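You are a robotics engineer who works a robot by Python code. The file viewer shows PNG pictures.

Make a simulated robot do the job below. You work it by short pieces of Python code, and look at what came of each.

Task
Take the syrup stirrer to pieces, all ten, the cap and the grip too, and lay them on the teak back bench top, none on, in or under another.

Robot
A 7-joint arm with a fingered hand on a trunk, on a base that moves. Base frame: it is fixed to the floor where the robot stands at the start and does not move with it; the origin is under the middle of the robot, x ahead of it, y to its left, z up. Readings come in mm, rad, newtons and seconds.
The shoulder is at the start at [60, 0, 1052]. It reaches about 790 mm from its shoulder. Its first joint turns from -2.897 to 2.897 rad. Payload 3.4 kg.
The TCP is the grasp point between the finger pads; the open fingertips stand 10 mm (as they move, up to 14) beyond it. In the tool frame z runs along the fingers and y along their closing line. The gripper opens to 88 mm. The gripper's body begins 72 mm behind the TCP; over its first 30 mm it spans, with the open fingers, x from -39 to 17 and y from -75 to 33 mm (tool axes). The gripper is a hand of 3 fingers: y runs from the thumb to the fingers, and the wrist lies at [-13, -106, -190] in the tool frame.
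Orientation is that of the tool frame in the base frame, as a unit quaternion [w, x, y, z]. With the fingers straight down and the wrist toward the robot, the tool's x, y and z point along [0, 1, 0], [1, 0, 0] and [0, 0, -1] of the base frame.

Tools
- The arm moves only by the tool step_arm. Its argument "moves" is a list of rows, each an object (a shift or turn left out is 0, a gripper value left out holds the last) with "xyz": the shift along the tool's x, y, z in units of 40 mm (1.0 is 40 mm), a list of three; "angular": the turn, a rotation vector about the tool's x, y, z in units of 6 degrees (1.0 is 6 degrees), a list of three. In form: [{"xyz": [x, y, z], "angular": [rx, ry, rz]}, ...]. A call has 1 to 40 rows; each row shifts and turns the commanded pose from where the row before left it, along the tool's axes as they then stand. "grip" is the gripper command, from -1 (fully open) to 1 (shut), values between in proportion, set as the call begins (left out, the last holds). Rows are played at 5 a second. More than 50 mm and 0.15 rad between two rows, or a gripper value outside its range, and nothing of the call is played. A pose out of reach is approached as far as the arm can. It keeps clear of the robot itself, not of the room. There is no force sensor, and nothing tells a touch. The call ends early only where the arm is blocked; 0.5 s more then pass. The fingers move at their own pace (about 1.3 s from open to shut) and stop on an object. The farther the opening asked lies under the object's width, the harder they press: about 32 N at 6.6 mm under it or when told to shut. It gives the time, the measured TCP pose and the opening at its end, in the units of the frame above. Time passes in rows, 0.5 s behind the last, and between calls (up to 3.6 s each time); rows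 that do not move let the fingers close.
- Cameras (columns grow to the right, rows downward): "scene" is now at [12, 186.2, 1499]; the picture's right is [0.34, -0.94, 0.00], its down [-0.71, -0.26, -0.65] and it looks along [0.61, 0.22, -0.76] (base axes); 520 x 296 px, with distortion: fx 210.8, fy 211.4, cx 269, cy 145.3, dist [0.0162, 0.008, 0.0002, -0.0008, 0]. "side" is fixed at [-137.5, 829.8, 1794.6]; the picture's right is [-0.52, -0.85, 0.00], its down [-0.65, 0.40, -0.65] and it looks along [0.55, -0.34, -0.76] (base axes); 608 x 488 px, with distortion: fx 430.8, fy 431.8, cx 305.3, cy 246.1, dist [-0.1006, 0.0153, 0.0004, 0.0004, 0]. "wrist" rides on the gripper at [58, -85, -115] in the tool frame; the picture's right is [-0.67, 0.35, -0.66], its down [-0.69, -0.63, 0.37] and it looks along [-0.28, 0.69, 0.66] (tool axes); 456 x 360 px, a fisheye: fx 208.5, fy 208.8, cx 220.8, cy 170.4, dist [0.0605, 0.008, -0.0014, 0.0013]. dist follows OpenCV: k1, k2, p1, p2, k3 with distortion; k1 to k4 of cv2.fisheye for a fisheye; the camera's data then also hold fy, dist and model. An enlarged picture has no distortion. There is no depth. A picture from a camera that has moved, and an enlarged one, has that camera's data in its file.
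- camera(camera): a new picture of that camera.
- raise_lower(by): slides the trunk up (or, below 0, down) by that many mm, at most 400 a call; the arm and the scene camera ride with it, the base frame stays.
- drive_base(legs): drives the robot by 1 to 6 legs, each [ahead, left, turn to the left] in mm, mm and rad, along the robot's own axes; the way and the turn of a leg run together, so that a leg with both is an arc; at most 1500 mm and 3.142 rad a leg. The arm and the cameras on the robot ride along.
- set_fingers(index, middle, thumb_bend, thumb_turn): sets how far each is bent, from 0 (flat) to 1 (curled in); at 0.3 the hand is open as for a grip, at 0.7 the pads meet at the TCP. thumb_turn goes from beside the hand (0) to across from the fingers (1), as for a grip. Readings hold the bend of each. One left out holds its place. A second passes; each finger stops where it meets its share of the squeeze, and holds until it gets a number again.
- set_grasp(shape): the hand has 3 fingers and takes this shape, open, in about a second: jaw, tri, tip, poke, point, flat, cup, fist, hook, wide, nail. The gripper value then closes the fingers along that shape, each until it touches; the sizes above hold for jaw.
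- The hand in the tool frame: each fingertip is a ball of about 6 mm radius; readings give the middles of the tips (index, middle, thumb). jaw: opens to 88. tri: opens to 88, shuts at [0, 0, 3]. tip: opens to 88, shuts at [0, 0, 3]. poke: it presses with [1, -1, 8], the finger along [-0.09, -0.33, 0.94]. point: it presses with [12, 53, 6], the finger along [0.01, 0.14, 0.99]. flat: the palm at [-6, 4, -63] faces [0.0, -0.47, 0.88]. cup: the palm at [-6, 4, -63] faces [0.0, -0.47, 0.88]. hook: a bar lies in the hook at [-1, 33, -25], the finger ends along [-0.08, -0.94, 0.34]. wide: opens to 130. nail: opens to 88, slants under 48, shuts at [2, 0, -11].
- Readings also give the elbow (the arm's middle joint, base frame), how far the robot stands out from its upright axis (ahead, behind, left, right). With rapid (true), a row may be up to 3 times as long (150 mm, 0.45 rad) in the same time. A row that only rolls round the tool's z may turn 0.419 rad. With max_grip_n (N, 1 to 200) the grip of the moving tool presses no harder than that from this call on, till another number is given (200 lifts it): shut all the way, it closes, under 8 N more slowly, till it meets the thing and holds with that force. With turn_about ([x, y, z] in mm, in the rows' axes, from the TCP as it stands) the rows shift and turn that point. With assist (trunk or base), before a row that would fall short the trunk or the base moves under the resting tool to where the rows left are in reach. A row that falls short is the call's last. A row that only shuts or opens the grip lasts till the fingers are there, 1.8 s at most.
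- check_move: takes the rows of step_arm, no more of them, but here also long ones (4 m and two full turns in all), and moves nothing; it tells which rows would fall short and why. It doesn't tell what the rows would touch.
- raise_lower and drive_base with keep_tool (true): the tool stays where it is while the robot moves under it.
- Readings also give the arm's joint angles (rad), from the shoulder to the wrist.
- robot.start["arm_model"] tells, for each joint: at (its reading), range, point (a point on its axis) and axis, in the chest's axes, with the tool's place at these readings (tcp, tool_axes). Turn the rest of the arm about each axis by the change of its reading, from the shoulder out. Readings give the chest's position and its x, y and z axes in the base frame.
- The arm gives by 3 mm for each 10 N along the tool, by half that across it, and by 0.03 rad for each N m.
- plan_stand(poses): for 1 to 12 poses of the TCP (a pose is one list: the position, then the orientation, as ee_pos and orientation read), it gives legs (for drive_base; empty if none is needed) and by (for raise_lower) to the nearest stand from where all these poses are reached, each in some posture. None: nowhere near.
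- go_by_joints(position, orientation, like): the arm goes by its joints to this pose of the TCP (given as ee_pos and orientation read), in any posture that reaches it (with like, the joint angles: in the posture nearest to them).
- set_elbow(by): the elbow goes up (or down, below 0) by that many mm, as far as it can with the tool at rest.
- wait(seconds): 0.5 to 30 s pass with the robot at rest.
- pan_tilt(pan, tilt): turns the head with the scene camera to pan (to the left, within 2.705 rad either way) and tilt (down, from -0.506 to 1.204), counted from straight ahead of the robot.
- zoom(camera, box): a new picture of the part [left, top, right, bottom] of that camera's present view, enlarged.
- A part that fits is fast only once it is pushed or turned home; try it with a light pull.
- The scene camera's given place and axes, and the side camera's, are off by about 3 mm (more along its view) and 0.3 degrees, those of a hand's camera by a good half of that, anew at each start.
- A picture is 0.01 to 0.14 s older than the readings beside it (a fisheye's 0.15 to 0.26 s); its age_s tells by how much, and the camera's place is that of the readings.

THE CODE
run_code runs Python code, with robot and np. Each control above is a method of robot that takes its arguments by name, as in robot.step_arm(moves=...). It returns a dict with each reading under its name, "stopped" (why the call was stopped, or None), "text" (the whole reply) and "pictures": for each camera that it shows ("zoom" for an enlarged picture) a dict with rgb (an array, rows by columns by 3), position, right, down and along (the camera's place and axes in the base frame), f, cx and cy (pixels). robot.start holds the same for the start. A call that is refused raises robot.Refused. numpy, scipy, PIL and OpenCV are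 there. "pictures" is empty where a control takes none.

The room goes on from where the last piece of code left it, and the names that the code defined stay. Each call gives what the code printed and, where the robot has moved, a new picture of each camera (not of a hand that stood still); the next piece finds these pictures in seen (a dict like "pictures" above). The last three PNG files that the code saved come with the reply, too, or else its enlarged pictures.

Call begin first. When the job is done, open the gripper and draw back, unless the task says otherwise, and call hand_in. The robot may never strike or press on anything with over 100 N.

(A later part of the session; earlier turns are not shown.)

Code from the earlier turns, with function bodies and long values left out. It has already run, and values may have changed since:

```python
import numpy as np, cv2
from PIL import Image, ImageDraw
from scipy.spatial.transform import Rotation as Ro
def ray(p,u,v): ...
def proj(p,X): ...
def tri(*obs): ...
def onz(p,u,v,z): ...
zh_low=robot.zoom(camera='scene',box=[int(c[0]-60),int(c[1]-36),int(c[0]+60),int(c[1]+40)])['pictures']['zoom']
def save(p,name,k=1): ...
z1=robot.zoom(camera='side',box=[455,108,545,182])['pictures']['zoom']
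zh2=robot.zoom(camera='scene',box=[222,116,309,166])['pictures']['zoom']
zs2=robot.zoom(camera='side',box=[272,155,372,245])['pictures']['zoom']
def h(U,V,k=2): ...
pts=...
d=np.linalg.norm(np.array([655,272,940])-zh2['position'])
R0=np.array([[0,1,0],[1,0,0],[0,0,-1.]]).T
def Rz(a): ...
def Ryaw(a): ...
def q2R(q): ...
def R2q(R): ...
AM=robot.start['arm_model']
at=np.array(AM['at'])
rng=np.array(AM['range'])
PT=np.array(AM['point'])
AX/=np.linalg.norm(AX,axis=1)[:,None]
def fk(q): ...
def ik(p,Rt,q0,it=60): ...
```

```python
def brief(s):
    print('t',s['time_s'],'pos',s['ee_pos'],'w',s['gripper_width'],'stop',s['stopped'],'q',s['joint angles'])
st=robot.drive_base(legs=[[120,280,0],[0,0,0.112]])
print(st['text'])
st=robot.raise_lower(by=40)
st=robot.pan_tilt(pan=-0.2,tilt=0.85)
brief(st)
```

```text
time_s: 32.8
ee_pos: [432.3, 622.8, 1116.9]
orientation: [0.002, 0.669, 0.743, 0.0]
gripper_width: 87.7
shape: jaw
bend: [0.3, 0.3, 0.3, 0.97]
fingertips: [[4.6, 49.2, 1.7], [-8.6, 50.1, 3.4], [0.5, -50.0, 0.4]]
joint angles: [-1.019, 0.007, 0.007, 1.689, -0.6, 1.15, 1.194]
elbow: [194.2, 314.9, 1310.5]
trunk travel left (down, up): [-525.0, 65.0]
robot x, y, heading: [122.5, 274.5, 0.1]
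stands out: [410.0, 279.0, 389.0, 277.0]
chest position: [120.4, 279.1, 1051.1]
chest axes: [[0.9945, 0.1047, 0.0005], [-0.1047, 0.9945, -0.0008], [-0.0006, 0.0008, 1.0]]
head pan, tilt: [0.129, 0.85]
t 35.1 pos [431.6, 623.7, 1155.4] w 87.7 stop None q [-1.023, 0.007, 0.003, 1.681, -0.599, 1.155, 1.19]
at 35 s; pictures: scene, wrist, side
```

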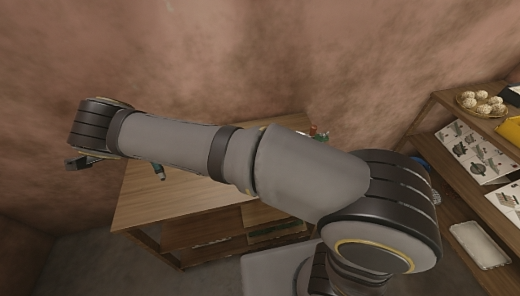

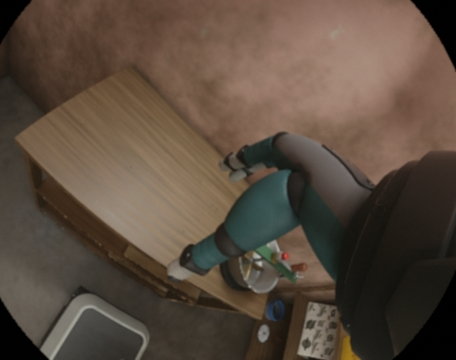

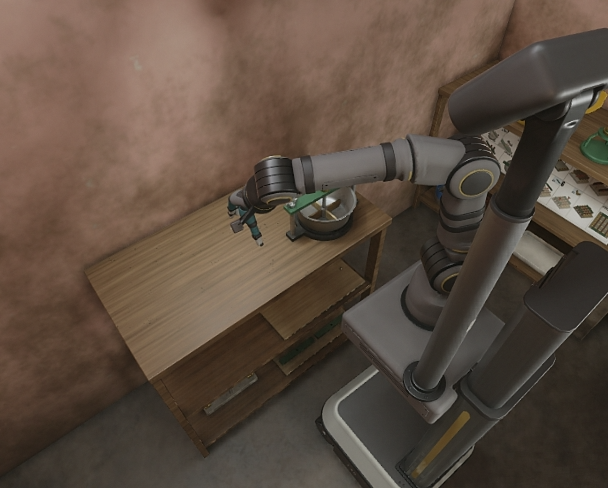

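```python
def cur():
    return np.array(st['ee_pos'],float),q2R(st['orientation'])
def yaw_of(R):
    y=R[:,1];return float(np.arctan2(y[1],y[0]))
def mkrows(p0,Ra,wps,step=30,astep=0.12):
    rows=[];p=np.array(p0,float);R=Ra
    for wp in wps:
        p1=np.array(wp[0],float);R1=wp[1];s=wp[2] if len(wp)>2 else step
        rv=Ro.from_matrix(R.T@R1).as_rotvec()
        n=max(1,int(np.ceil(max(np.linalg.norm(p1-p)/s,np.linalg.norm(rv)/astep)-1e-6)))
        dp=(p1-p)/n
        for i in range(n):
            rows.append({'xyz':[float(x) for x in R.T@dp/40],'angular':[float(x) for x in rv/n/np.radians(6)]})
            R=R@Ro.from_rotvec(rv/n).as_matrix()
        p=p1
    return rows
Z={'xyz':[0,0,0],'angular':[0,0,0]}
def play(rows,**kw):
    global st
    for i in range(0,len(rows),40):
        st=robot.step_arm(moves=rows[i:i+40],**kw)
        if st['stopped']:
            print('STOPPED',st['stopped']);break
    return st
def path(wps,step=30,astep=0.12,pad=0,**kw):
    p,R=cur()
    play(mkrows(p,R,wps,step,astep)+[Z]*pad,**kw)
    p,R=cur()
    print('t %.1f'%st['time_s'],'at',p,'err',p-np.array(wps[-1][0]),'rot err',np.degrees(Ro.from_matrix(R@wps[-1][1].T).as_rotvec()).round(2),'w',st['gripper_width'],'q',st['joint angles'])
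    return st
def goto(p1,R1,**kw): return path([(p1,R1)],**kw)
def chk(wps,**kw):
    p,R=cur()
    rows=mkrows(p,R,wps,kw.get('step',100),kw.get('astep',0.3))
    print(robot.check_move(moves=rows)['text'])
A0=0.114
GRIP=np.array([672.1,196.0,988.4]);CAP=np.array([662.4,268.7,968.5]);NL=np.array([648.8,391.3,934.1]);NR=np.array([676.8,146.1,934.8])
chk([(np.array([600,450,1120]),Ryaw(A0)),(GRIP+[0,0,90],Ryaw(A0))])
path([(np.array([600,450,1120]),Ryaw(A0)),(GRIP+[0,0,90],Ryaw(A0))])
print(st['text'])
```

```text
every row is in reach
fingertips at the last pose, as now bent (base frame): [[722.0, 205.0, 1077.0], [725.0, 192.0, 1076.0], [624.0, 189.0, 1078.0]]
t 39.5 at [ 672.7  191.9 1078.2] err [ 0.6 -4.1 -0.2] rot err [-0.16 -0.01  0.04] w 87.7 q [-0.113, 0.302, -0.606, 1.635, 0.649, 0.744, -0.803]
time_s: 39.5
ee_pos: [672.7, 191.9, 1078.2]
orientation: [0.001, 0.665, 0.746, -0.001]
gripper_width: 87.7
shape: jaw
bend: [0.3, 0.3, 0.3, 0.97]
fingertips: [[4.6, 49.2, 1.7], [-8.6, 50.1, 3.4], [0.5, -50.0, 0.4]]
joint angles: [-0.113, 0.302, -0.606, 1.635, 0.649, 0.744, -0.803]
elbow: [284.9, 287.7, 1330.7]
joints allow a turn about the tool's z of: [2.269, -1.396]
trunk travel left (down, up): [-565.0, 25.0]
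robot x, y, heading: [122.5, 274.5, 0.1]
stands out: [603.0, 279.0, 271.0, 277.0]
chest position: [121.4, 277.6, 1091.2]
chest axes: [[0.9946, 0.1039, 0.0003], [-0.1039, 0.9946, -0.0003], [-0.0003, 0.0003, 1.0]]
head pan, tilt: [-0.201, 0.85]
at 39 s; pictures: scene, wrist, side
```

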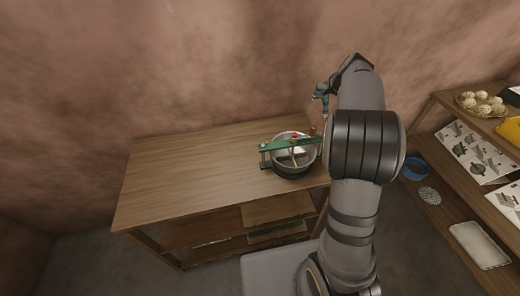

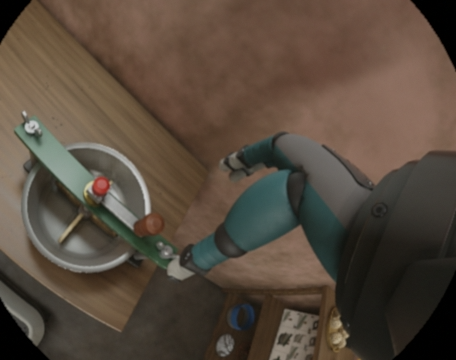

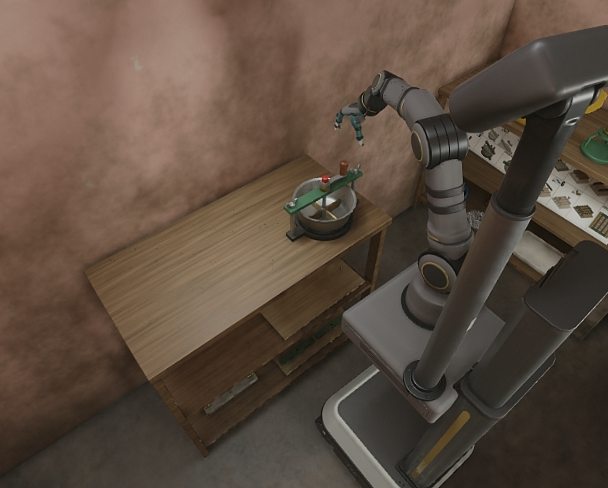

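```python
st=robot.wait(seconds=1.0);brief(st);print(st['chest position'])
def zoomat(cam,X,half,name=None,k=2,marks=()):
    p=robot.camera(camera=cam)['pictures'][cam]
    H,W=p['rgb'].shape[:2]
    c=proj(p,X)[0]
    hw=half;hh=half*H/W
    box=[int(round(max(0,c[0]-hw))),int(round(max(0,c[1]-hh))),int(round(min(W,c[0]+hw))),int(round(min(H,c[1]+hh)))]
    z=robot.zoom(camera=cam,box=box)['pictures']['zoom']
    if name: show(z,name,k,marks)
    return z
def show(z,name,k=2,marks=()):
    im=Image.fromarray(z['rgb']);im=im.resize((int(im.width*k),int(im.height*k)),Image.LANCZOS)
    d=ImageDraw.Draw(im)
    for m in marks:
        u,v=(proj(z,m)[0]+0.5)*k-0.5
        d.line([u-6,v,u+6,v],fill=(0,255,255));d.line([u,v-6,u,v+6],fill=(0,255,255))
    im.save(name)
zw1=zoomat('wrist',(CAP+GRIP)/2,70,'a.png',2,[CAP,GRIP,NL,NR])
zh3=zoomat('scene',CAP,44,'b.png',2,[CAP,GRIP,NL,NR])
```

```text
t 40.5 pos [672.9, 192.1, 1078.0] w 87.7 stop None q [-0.113, 0.302, -0.606, 1.635, 0.648, 0.742, -0.801]
[121.4, 277.6, 1091.2]
at 40 s; pictures: scene, wrist, side, a.png, b.png
```

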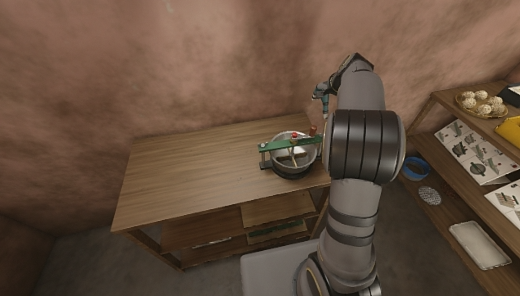

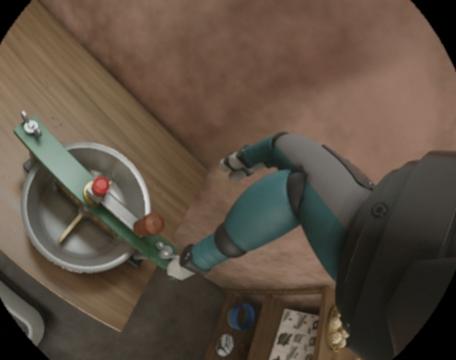

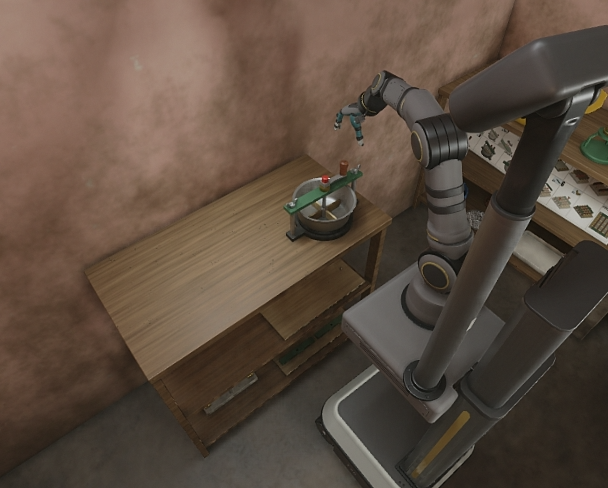

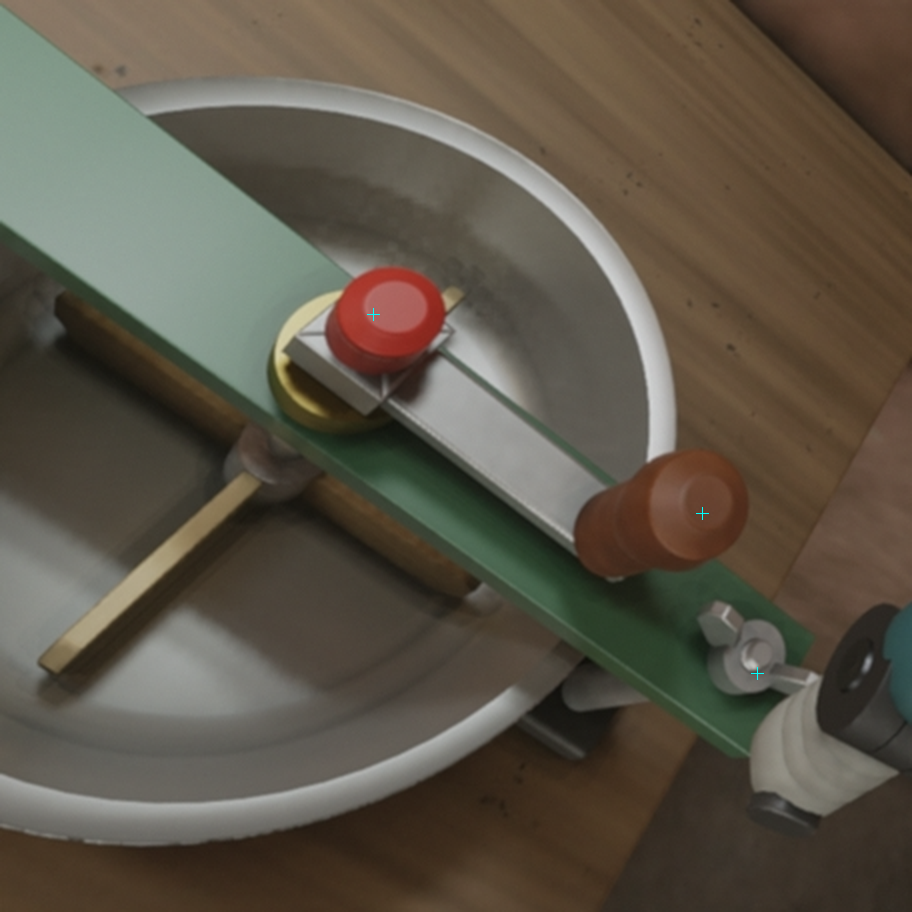

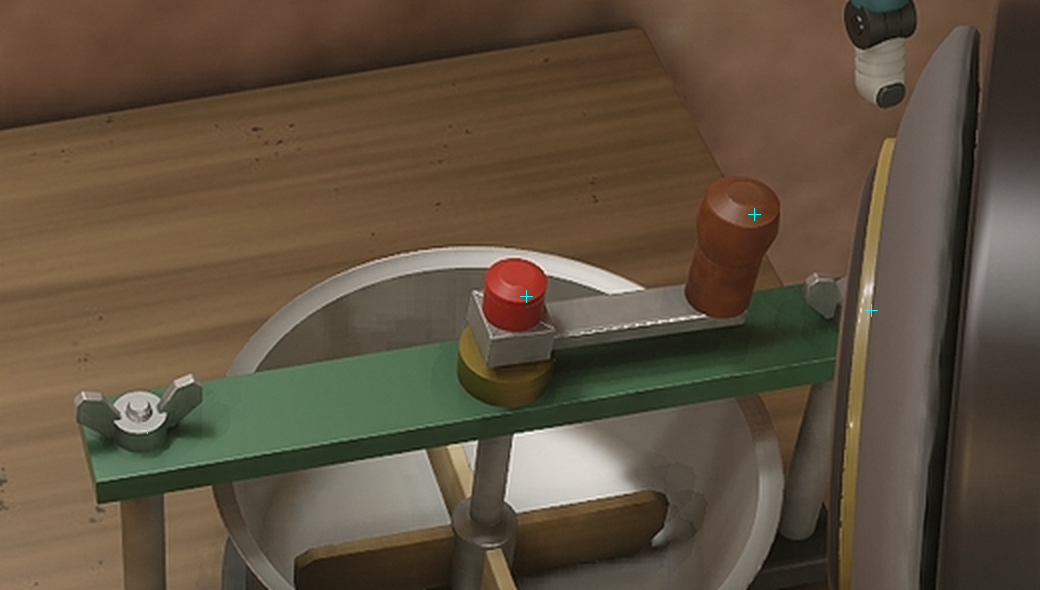

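```python
views=[]
def snap(X,half,name=None,k=2,marks=()):
    z=zoomat('wrist',X,half,name,k,marks);z['tcp']=cur();return z
zw1['tcp']=cur()
goto([690,300,1060],Ryaw(A0+1.0),pad=3)
zw2=snap((CAP+GRIP)/2,85,'a.png',2,[CAP,GRIP,NL,NR])
goto([700,230,1060],Ryaw(A0-0.9),pad=3)
zw3=snap((CAP+GRIP)/2,85,'b.png',2,[CAP,GRIP,NL,NR])
goto([660,350,1030],Ryaw(A0),pad=3)
zw4=snap(CAP+[0,30,0],110,'c.png',2,[CAP,GRIP,NL,NR])
```

```text
t 42.9 at [ 689.9  301.7 1061.1] err [-0.1  1.7  1.1] rot err [0.47 0.01 0.16] w 87.7 q [0.096, 0.599, -0.286, 1.22, 0.838, 1.281, -1.559]
t 47.0 at [ 700.8  233.4 1059.3] err [ 0.8  3.4 -0.7] rot err [-0.15  0.06 -0.3 ] w 87.7 q [-0.719, 0.667, -1.136, 1.504, 0.246, 0.794, 0.611]
t 49.3 at [ 658.2  348.  1033.5] err [-1.8 -2.   3.5] rot err [-0.25  0.07  0.28] w 87.7 q [-0.595, 0.255, -0.667, 1.857, 0.374, 0.457, -0.3]
at 49 s; pictures: scene, wrist, side, a.png, b.png, c.png
```

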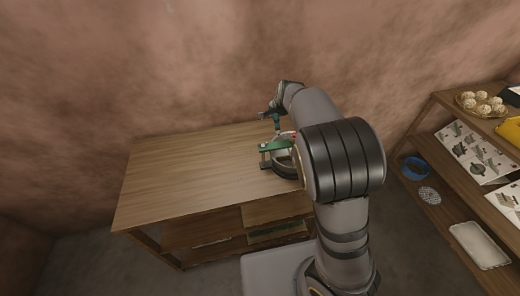

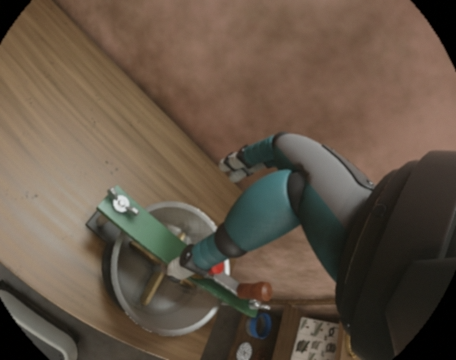

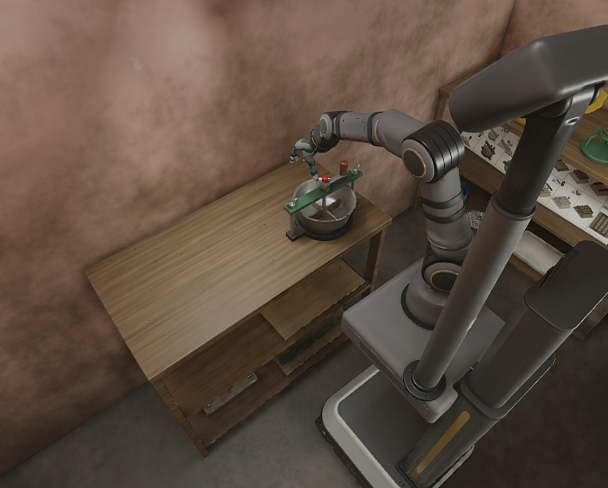

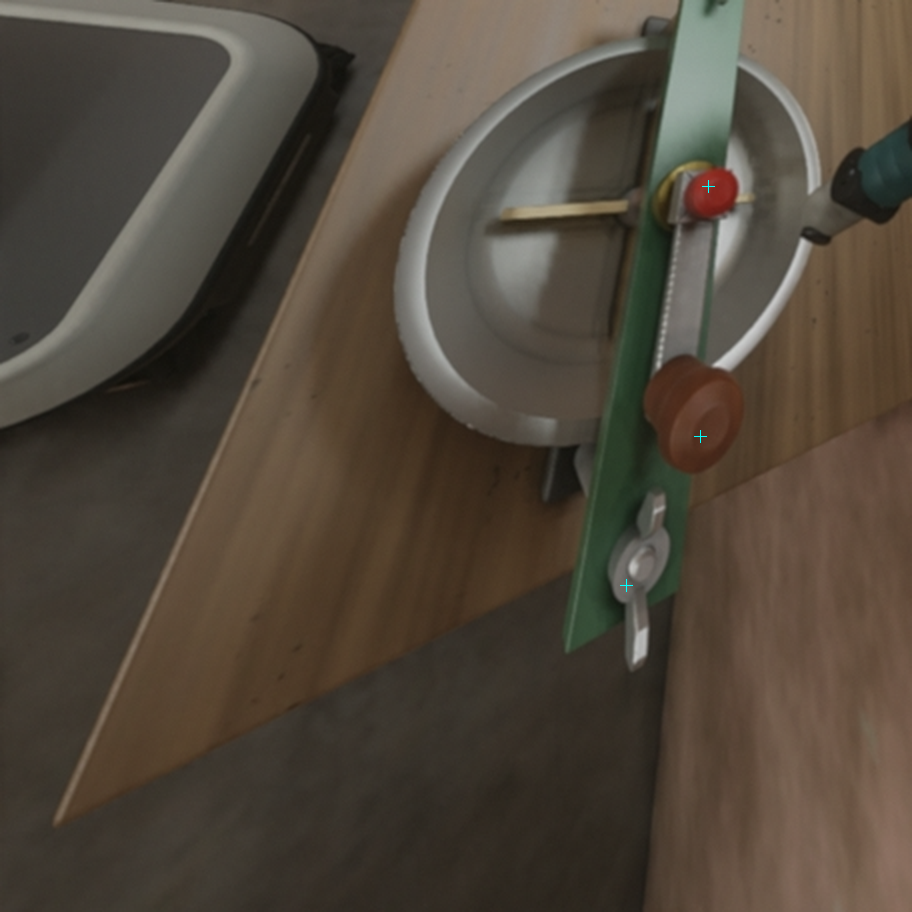

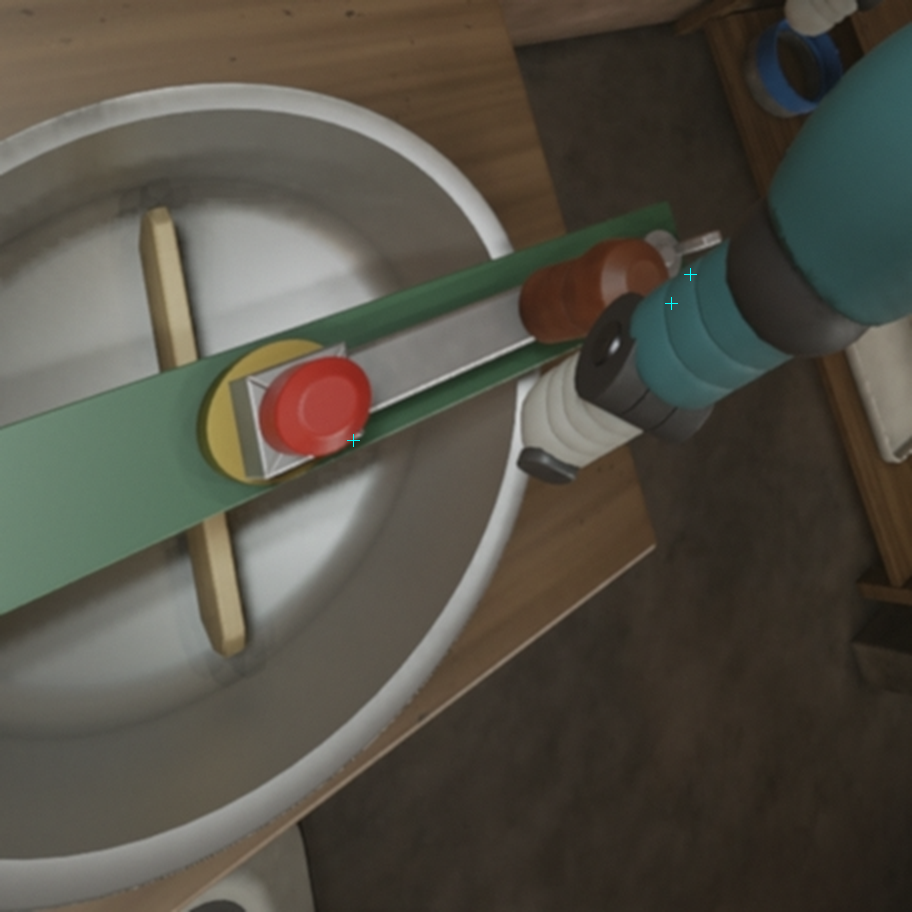

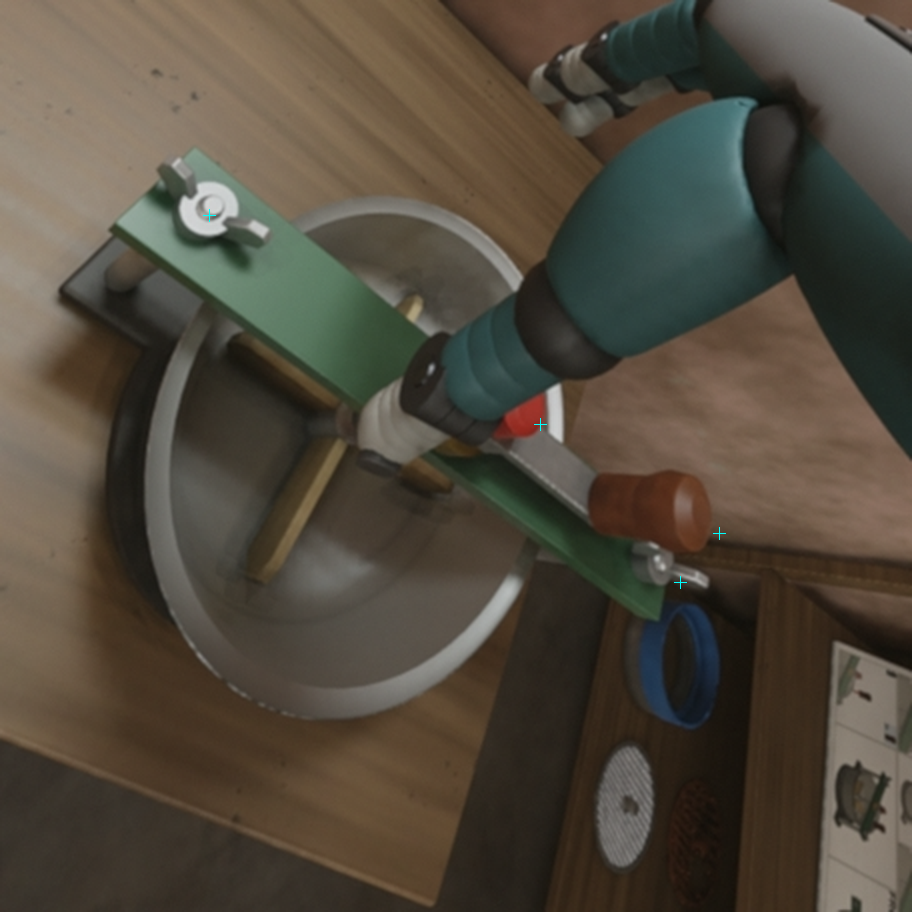

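```python
OB={'cap':[(zw1,397,305),(zw2,717,191),(zw3,325,404)],
'grip':[(zw1,708,500),(zw2,710,423),(zw3,634,281),(zw4,697,513)],
'NR':[(zw1,759,653),(zw2,643,564),(zw4,661,565)],
'NL':[(zw4,213,205)],
'corner':[(zw2,56,825),(zw3,655,546),(zw4,435,905)],
'brFR':[(zw1,738,756),(zw2,569,652),(zw4,657,619)]}
for n,o in OB.items():
    if len(o)>1: print(n,tri(*[(z,*h(u,v)) for z,u,v in o]))
for z in (zw1,zw2,zw3,zw4):
    p,R=z['tcp'];print(R.T@(z['position']-p),R.T@z['along'],z['f'],z['cx'],z['cy'],z['age_s'])
```

```text
cap (array([670.666, 269.134, 955.678]), [1.0, 0.8, 0.8])
grip (array([679.718, 195.153, 975.405]), [1.3, 0.3, 1.7, 1.0])
NR (array([685.025, 143.907, 920.44 ]), [1.2, 0.5, 1.7])
corner (array([555.763,  73.254, 775.749]), [0.8, 1.5, 0.7])
brFR (array([669.064, 126.289, 910.032]), [2.1, 2.0, 0.3])
[  57.866  -86.096 -116.55 ] [-0.284  0.694  0.662] 507.8 516.5 116.1 0.167
[  57.601  -84.249 -115.607] [-0.285  0.694  0.662] 215.0 460.8 -5.2 0.179
[  57.115  -85.416 -115.443] [-0.284  0.696  0.66 ] 418.7 376.5 -7.0 0.172
[  58.14   -84.535 -114.102] [-0.288  0.693  0.661] 317.6 267.2 49.6 0.168
at 49 s; pictures: none, as the robot has not moved
```

```python
def tips():
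    p,R=cur();return [p+R@np.array(t) for t in st['fingertips']]
T=tips();print(T)
zs5=zoomat('side',cur()[0]+[0,-30,-30],50,'a.png',2,T+[CAP,GRIP,NL,NR])
zh5=zoomat('scene',cur()[0]+[0,0,-30],44,'b.png',2,T+[CAP,GRIP,NL,NR])
zw5=zoomat('wrist',cur()[0],75,'c.png',2,T)
```

```text
[array([ 706.506,  358.393, 1031.699]), array([ 708.962,  345.386, 1030.052]), array([ 608.493,  342.567, 1033.181])]
at 49 s; pictures: a.png, b.png, c.png
```

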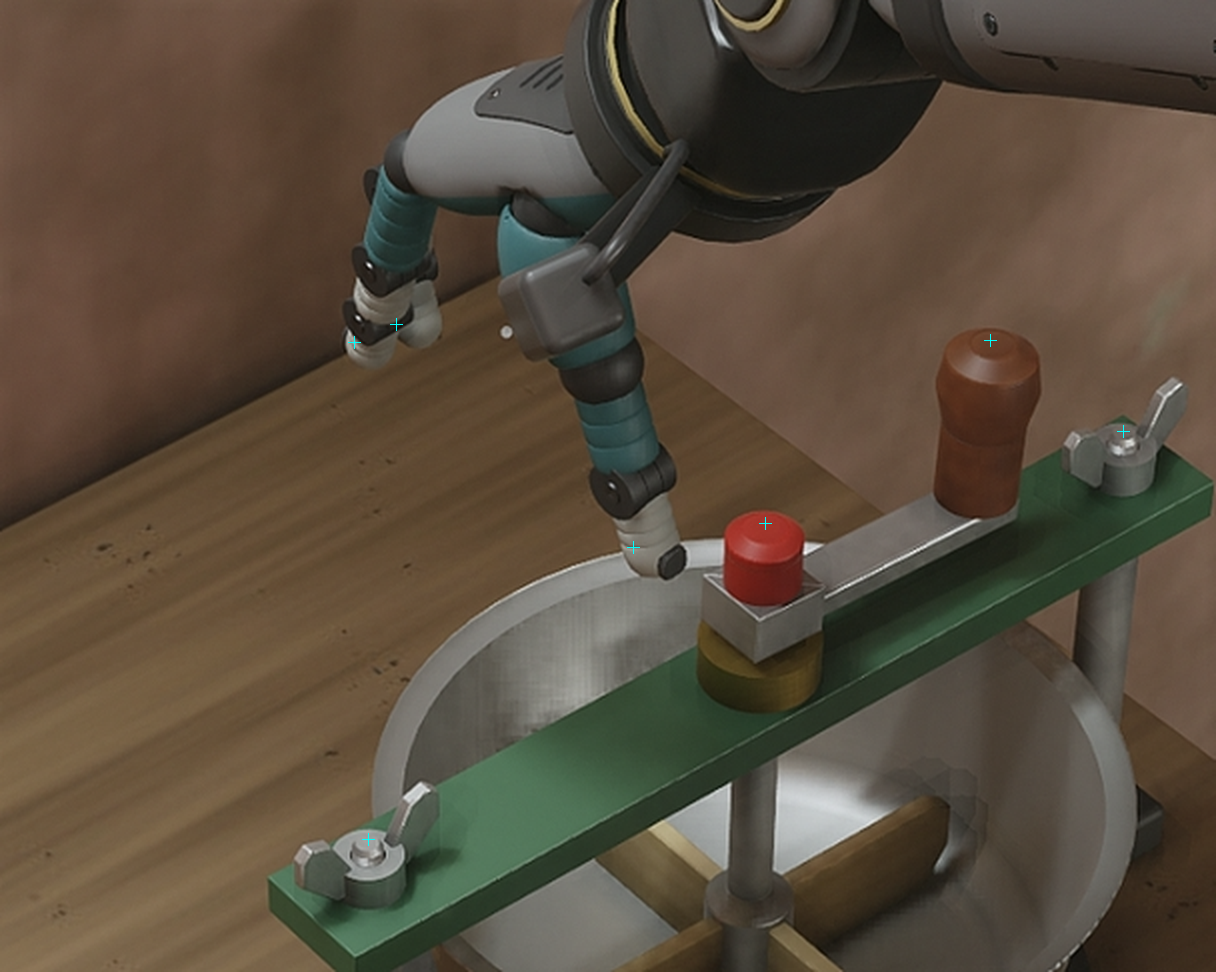

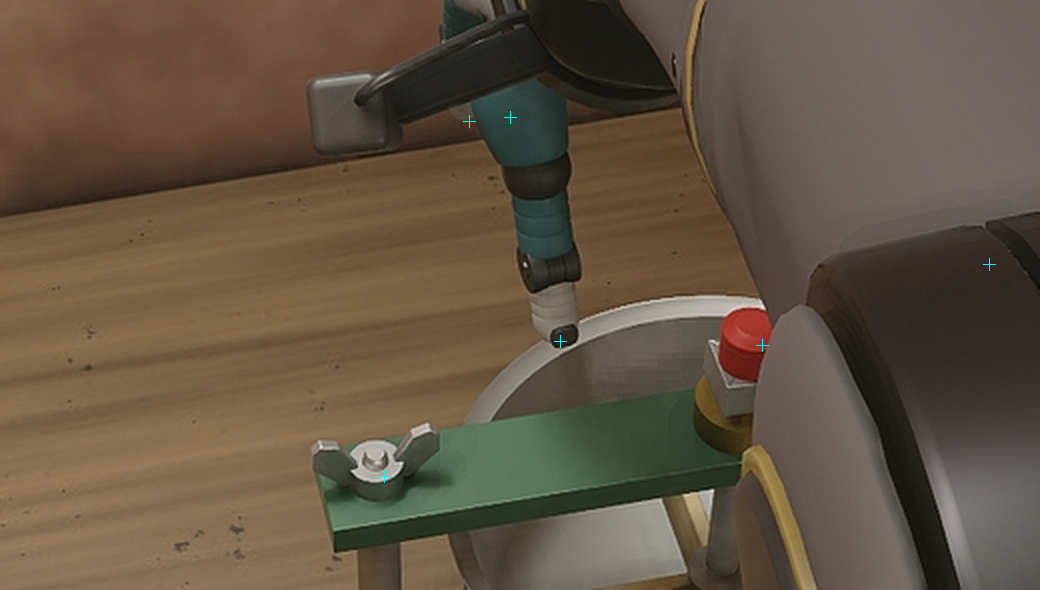

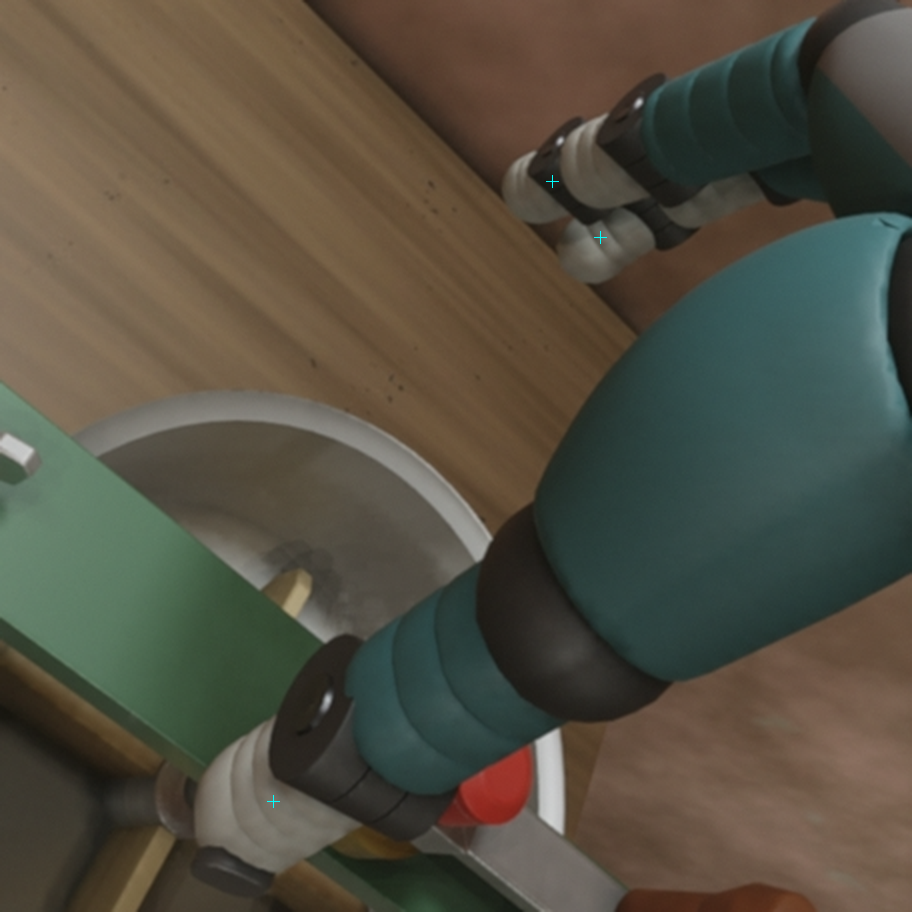

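```python
path([([640,540,1030],Ryaw(A0)),([640,540,830],Ryaw(A0)),([640,540,806],Ryaw(A0),8)],pad=2,grip=0.95,max_grip_n=10)
print(st['fingertips'])
z0=cur()[0][2]
for i in range(12):
    play([{'xyz':[0,0,0.05]},Z])
    z=cur()[0][2];print(i,round(z0-2*(i+1),1),cur()[0],st['fingertips'],st['stopped'])
    if z-(z0-2*(i+1))>2.2 or st['stopped']: break
```

```text
t 53.9 at [639.8 539.  803.8] err [-0.2 -1.  -2.2] rot err [0.24 0.09 0.04] w 0.8 q [-0.859, 0.948, -0.482, 1.677, 0.319, 0.037, 0.346]
[[5.3, 6.8, 2.7], [-8.9, 7.6, 2.5], [-0.4, -7.7, 2.6]]
0 801.8 [640.3 539.3 803.8] [[5.3, 6.8, 2.7], [-8.9, 7.6, 2.5], [-0.4, -7.7, 2.6]] None
1 799.8 [639.1 539.2 799.1] [[5.3, 6.8, 2.7], [-8.9, 7.6, 2.5], [-0.4, -7.7, 2.6]] None
2 797.8 [640.6 538.9 799.2] [[5.3, 6.8, 2.7], [-8.9, 7.6, 2.5], [-0.4, -7.7, 2.6]] None
3 795.8 [641.3 538.8 795.3] [[5.3, 6.8, 2.7], [-8.9, 7.6, 2.5], [-0.4, -7.7, 2.6]] None
4 793.8 [641.  540.7 795. ] [[5.3, 6.8, 2.7], [-8.9, 7.6, 2.5], [-0.4, -7.7, 2.6]] None
5 791.8 [641.4 540.1 793. ] [[5.3, 6.8, 2.7], [-8.9, 7.6, 2.5], [-0.4, -7.7, 2.6]] None
6 789.8 [641.3 539.8 790.9] [[5.3, 6.8, 2.7], [-8.9, 7.6, 2.5], [-0.4, -7.7, 2.6]] None
7 787.8 [641.1 539.8 790.8] [[5.3, 6.8, 2.7], [-8.9, 7.6, 2.5], [-0.4, -7.7, 2.6]] None
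at 59 s; pictures: scene, wrist, side
```

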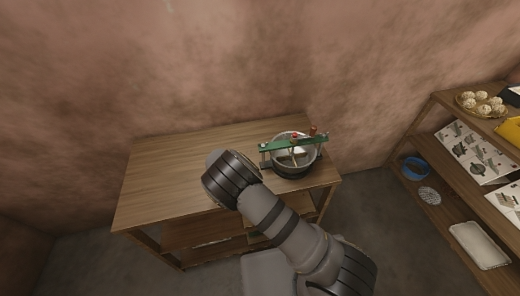

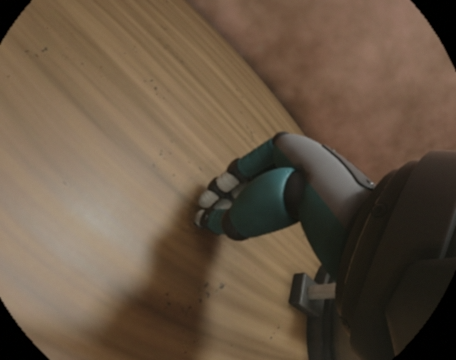

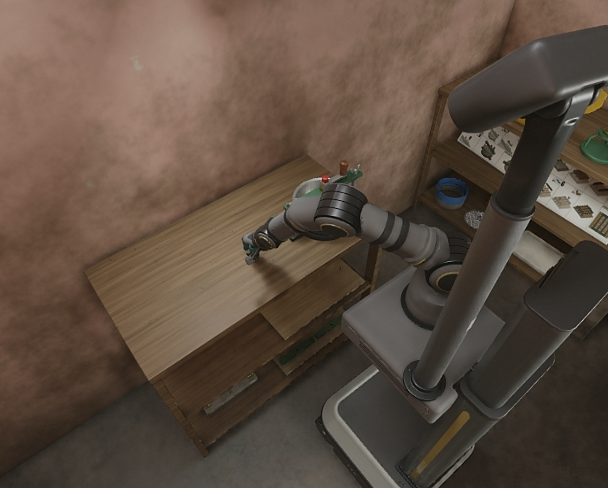

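```python
for i in range(2):
    play([{'xyz':[0,0,0.05]},Z])
    print(i,cur()[0],st['fingertips'],st['stopped'],st['joint angles'])
zt=zoomat('wrist',cur()[0],40,'a.png',2,tips());zt['tcp']=cur()
zts=zoomat('side',cur()[0],50,'b.png',2,tips())
play([{'xyz':[0,0,-0.5]},Z,Z]);brief(st)
```

```text
0 [643.4 539.1 788.6] [[5.5, 3.7, 2.2], [-8.3, 4.8, 2.5], [-0.4, -3.1, -0.4]] None [-0.84, 0.997, -0.464, 1.648, 0.325, 0.014, 0.351]
1 [642.3 541.  789.6] [[4.2, 7.0, 3.0], [-10.0, 6.9, 2.7], [0.3, -5.9, 2.5]] None [-0.838, 0.995, -0.463, 1.646, 0.325, 0.014, 0.349]
t 61.7 pos [639.7, 538.0, 804.5] w 5.3 stop None q [-0.853, 0.944, -0.478, 1.677, 0.318, 0.038, 0.342]
at 62 s; pictures: scene, wrist, side, a.png, b.png
```

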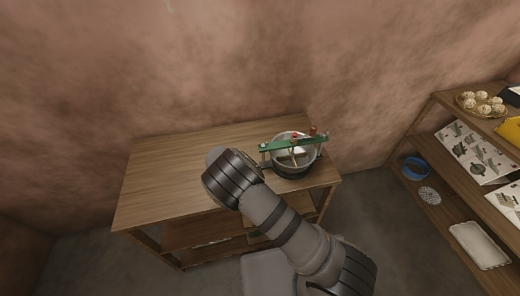

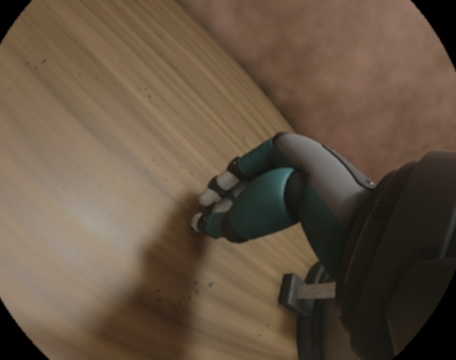

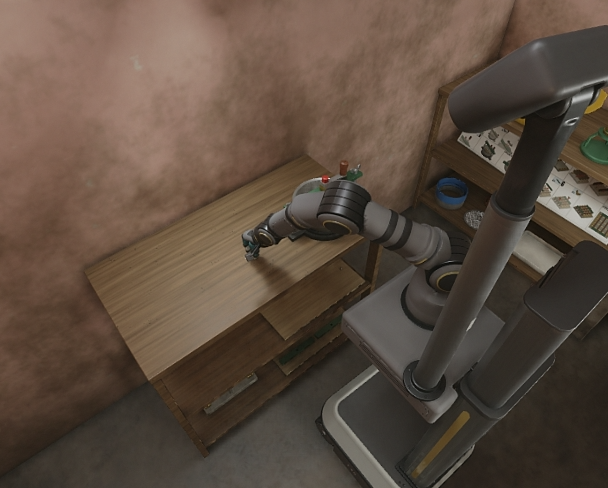

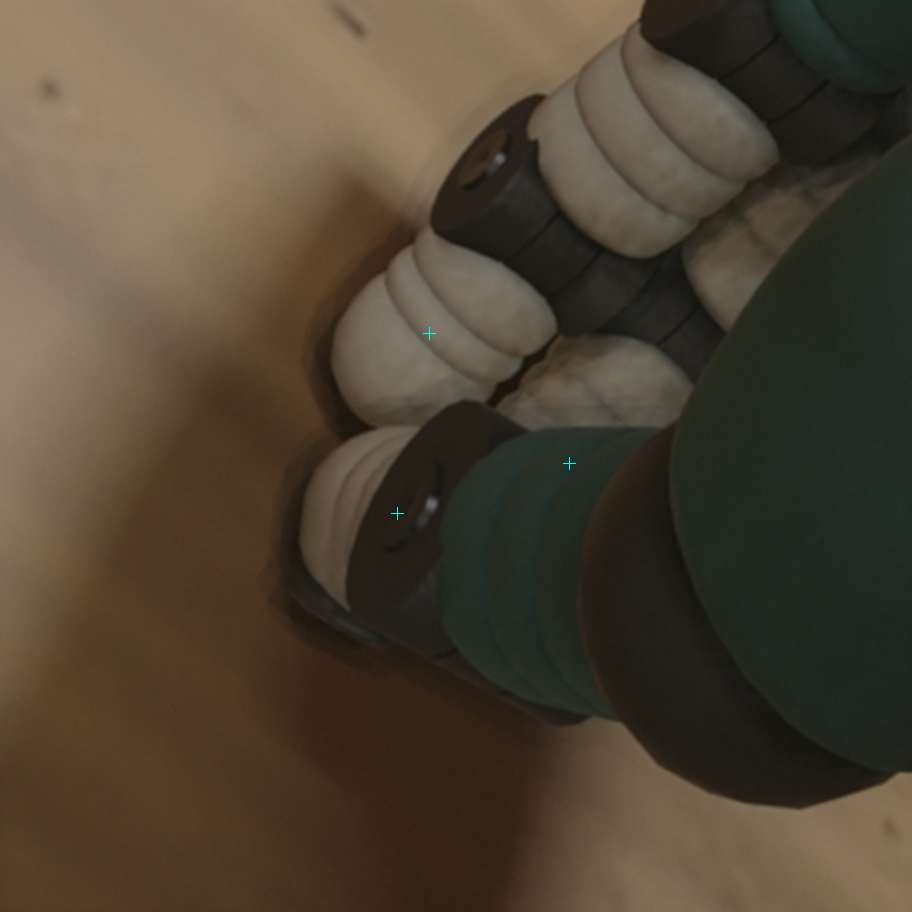

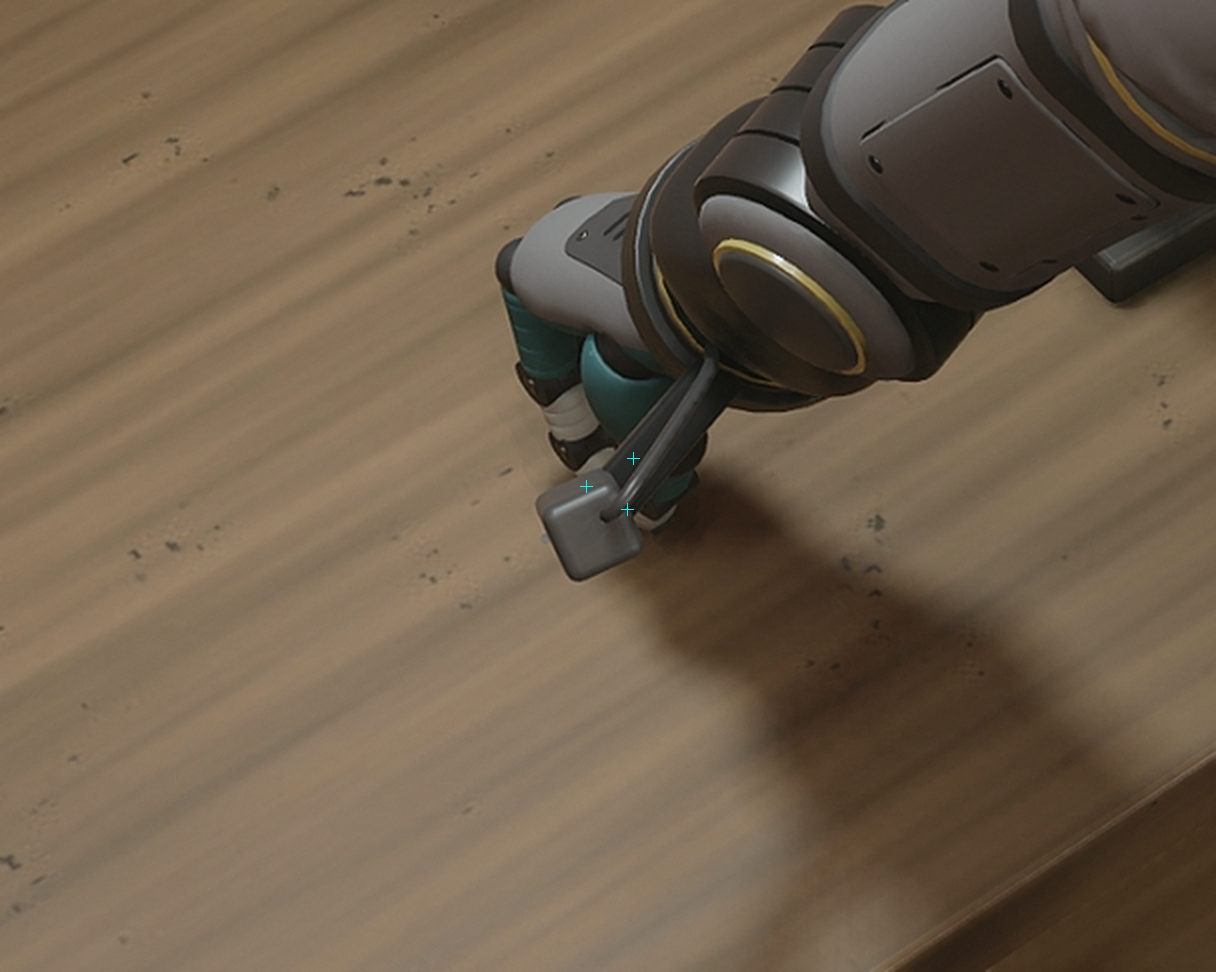

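```python
from scipy.optimize import least_squares
BZ=781.0
def corr(z,x):
    R=z['tcp'][1];dR=Ro.from_rotvec(R@x[3:6]).as_matrix()
    o=dict(z);o['position']=z['position']+R@x[:3]
    for k in ('right','down','along'): o[k]=dR@z[k]
    return o
names=[n for n in OB if len(OB[n])>1]
X0=np.array([tri(*[(z,*h(u,v)) for z,u,v in OB[n]])[0] for n in names])
def res(x):
    P=x[6:].reshape(-1,3);r=[]
    for n,X in zip(names,P):
        for z,u,v in OB[n]:
            o,d=ray(corr(z,x),*h(u,v));e=(X-o)-d*((X-o)@d);r+=list(e/0.9)
    r+=list(x[:3]/2.5)+list(x[3:6]/0.003)
    r.append((P[names.index('corner')][2]-BZ)/0.7)
    return np.array(r)
sol=least_squares(res,np.r_[np.zeros(6),X0.ravel()])
WC=sol.x[:6];print(WC,sol.cost)
for n,X in zip(names,sol.x[6:].reshape(-1,3)): print(n,X)
zc=corr(dict(zw5,tcp=zw4['tcp']),WC);show(zc,'a.png',2,T)
show(corr(zt,WC),'b.png',2,[zt['tcp'][0]+zt['tcp'][1]@np.array(t) for t in [[4.2, 7.0, 3.0], [-10.0, 6.9, 2.7], [0.3, -5.9, 2.5]]])
# commanded pose tracking
CMD=[np.array([640.2,539.2,804.0]),Ryaw(A0)]
def path(wps,step=30,astep=0.12,pad=0,quiet=False,**kw):
    global CMD
    play(mkrows(CMD[0],CMD[1],wps,step,astep)+[Z]*pad,**kw)
    p,R=cur()
    if st['stopped']: CMD=[p,R]
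    else: CMD=[np.array(wps[-1][0],float),wps[-1][1]]
    if not quiet: print('t %.1f'%st['time_s'],'at',p,'err',p-np.array(wps[-1][0]),'rot err',np.degrees(Ro.from_matrix(R@wps[-1][1].T).as_rotvec()).round(2),'w',st['gripper_width'],'q',st['joint angles'])
    return st
def hold(n=1,**kw):
    play([Z]*n,**kw);print('t %.1f'%st['time_s'],'at',cur()[0],'err',cur()[0]-CMD[0],'w',st['gripper_width'],'tips',st['fingertips'],st['stopped'])
def gw(w): return float(np.clip(1-2*w/88.,-1,1))
```

```text
[-0.029  0.918 -0.597 -0.001 -0.001 -0.003] 10.041271693834574
cap [671.103 269.223 958.646]
grip [680.621 195.816 977.299]
NR [686.232 144.822 922.127]
corner [558.183  75.635 780.958]
brFR [670.383 127.214 911.751]
at 62 s; pictures: a.png, b.png
```

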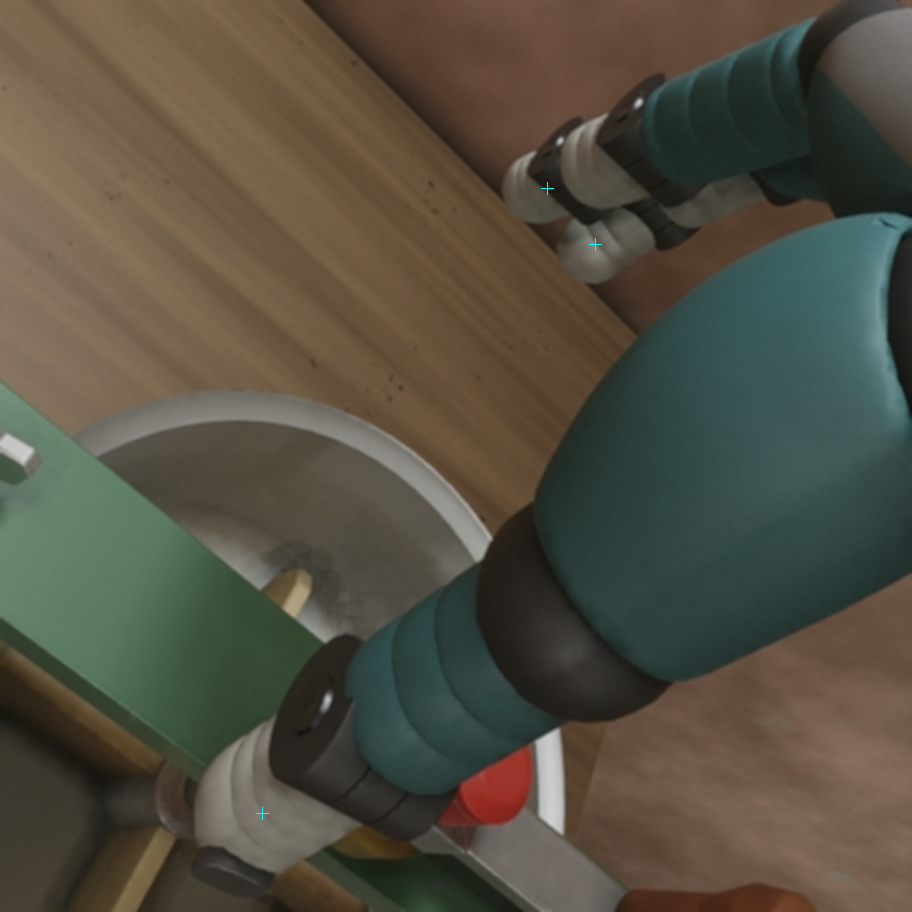

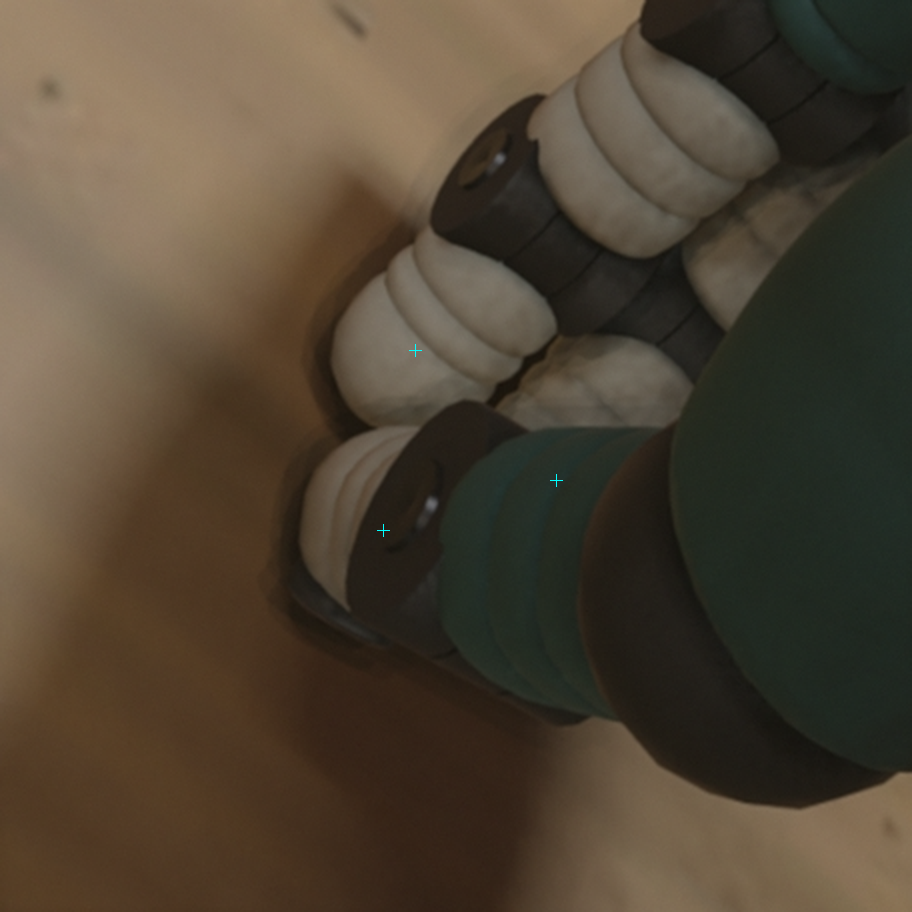

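```python
A0=0.12
CAP=np.array([671.1,269.2,959.0]);GRIP=np.array([680.6,195.8,978.0]);NR=np.array([686.2,144.8,923.0]);NL=np.array([656.0,393.6,923.0])
def snap(X,half,name=None,k=2,marks=()):
    z=zoomat('wrist',X,half);z['tcp']=cur();z=corr(z,WC)
    if name: show(z,name,k,marks)
    return z
def tcp_for(X,z,a,ox=-1.5,oy=0):
    R=Ryaw(a);p=np.array([X[0],X[1],z])-R@np.array([ox,oy,0]);return p
Rg=Ryaw(A0)
path([([640,540,1040],Ryaw(A0)),(tcp_for(GRIP,1040,A0),Rg),(tcp_for(GRIP,995,A0),Rg,10)],pad=3,grip=gw(56),max_grip_n=25)
print(st['fingertips'])
zg=snap(GRIP,60,'a.png',2,[GRIP,CAP,NR]+tips())
zoomat('side',GRIP,50,'b.png',1.5);
```

```text
t 68.2 at [680.5 197.6 994. ] err [ 0.08   0.311 -1.   ] rot err [ 0.31  0.18 -0.39] w 56.4 q [-0.059, 0.438, -0.531, 1.738, 0.904, 0.572, -1.044]
[[5.1, 34.2, 2.4], [-10.2, 34.0, 2.6], [-0.8, -33.5, 2.7]]
at 68 s; pictures: scene, wrist, side, a.png, b.png
```

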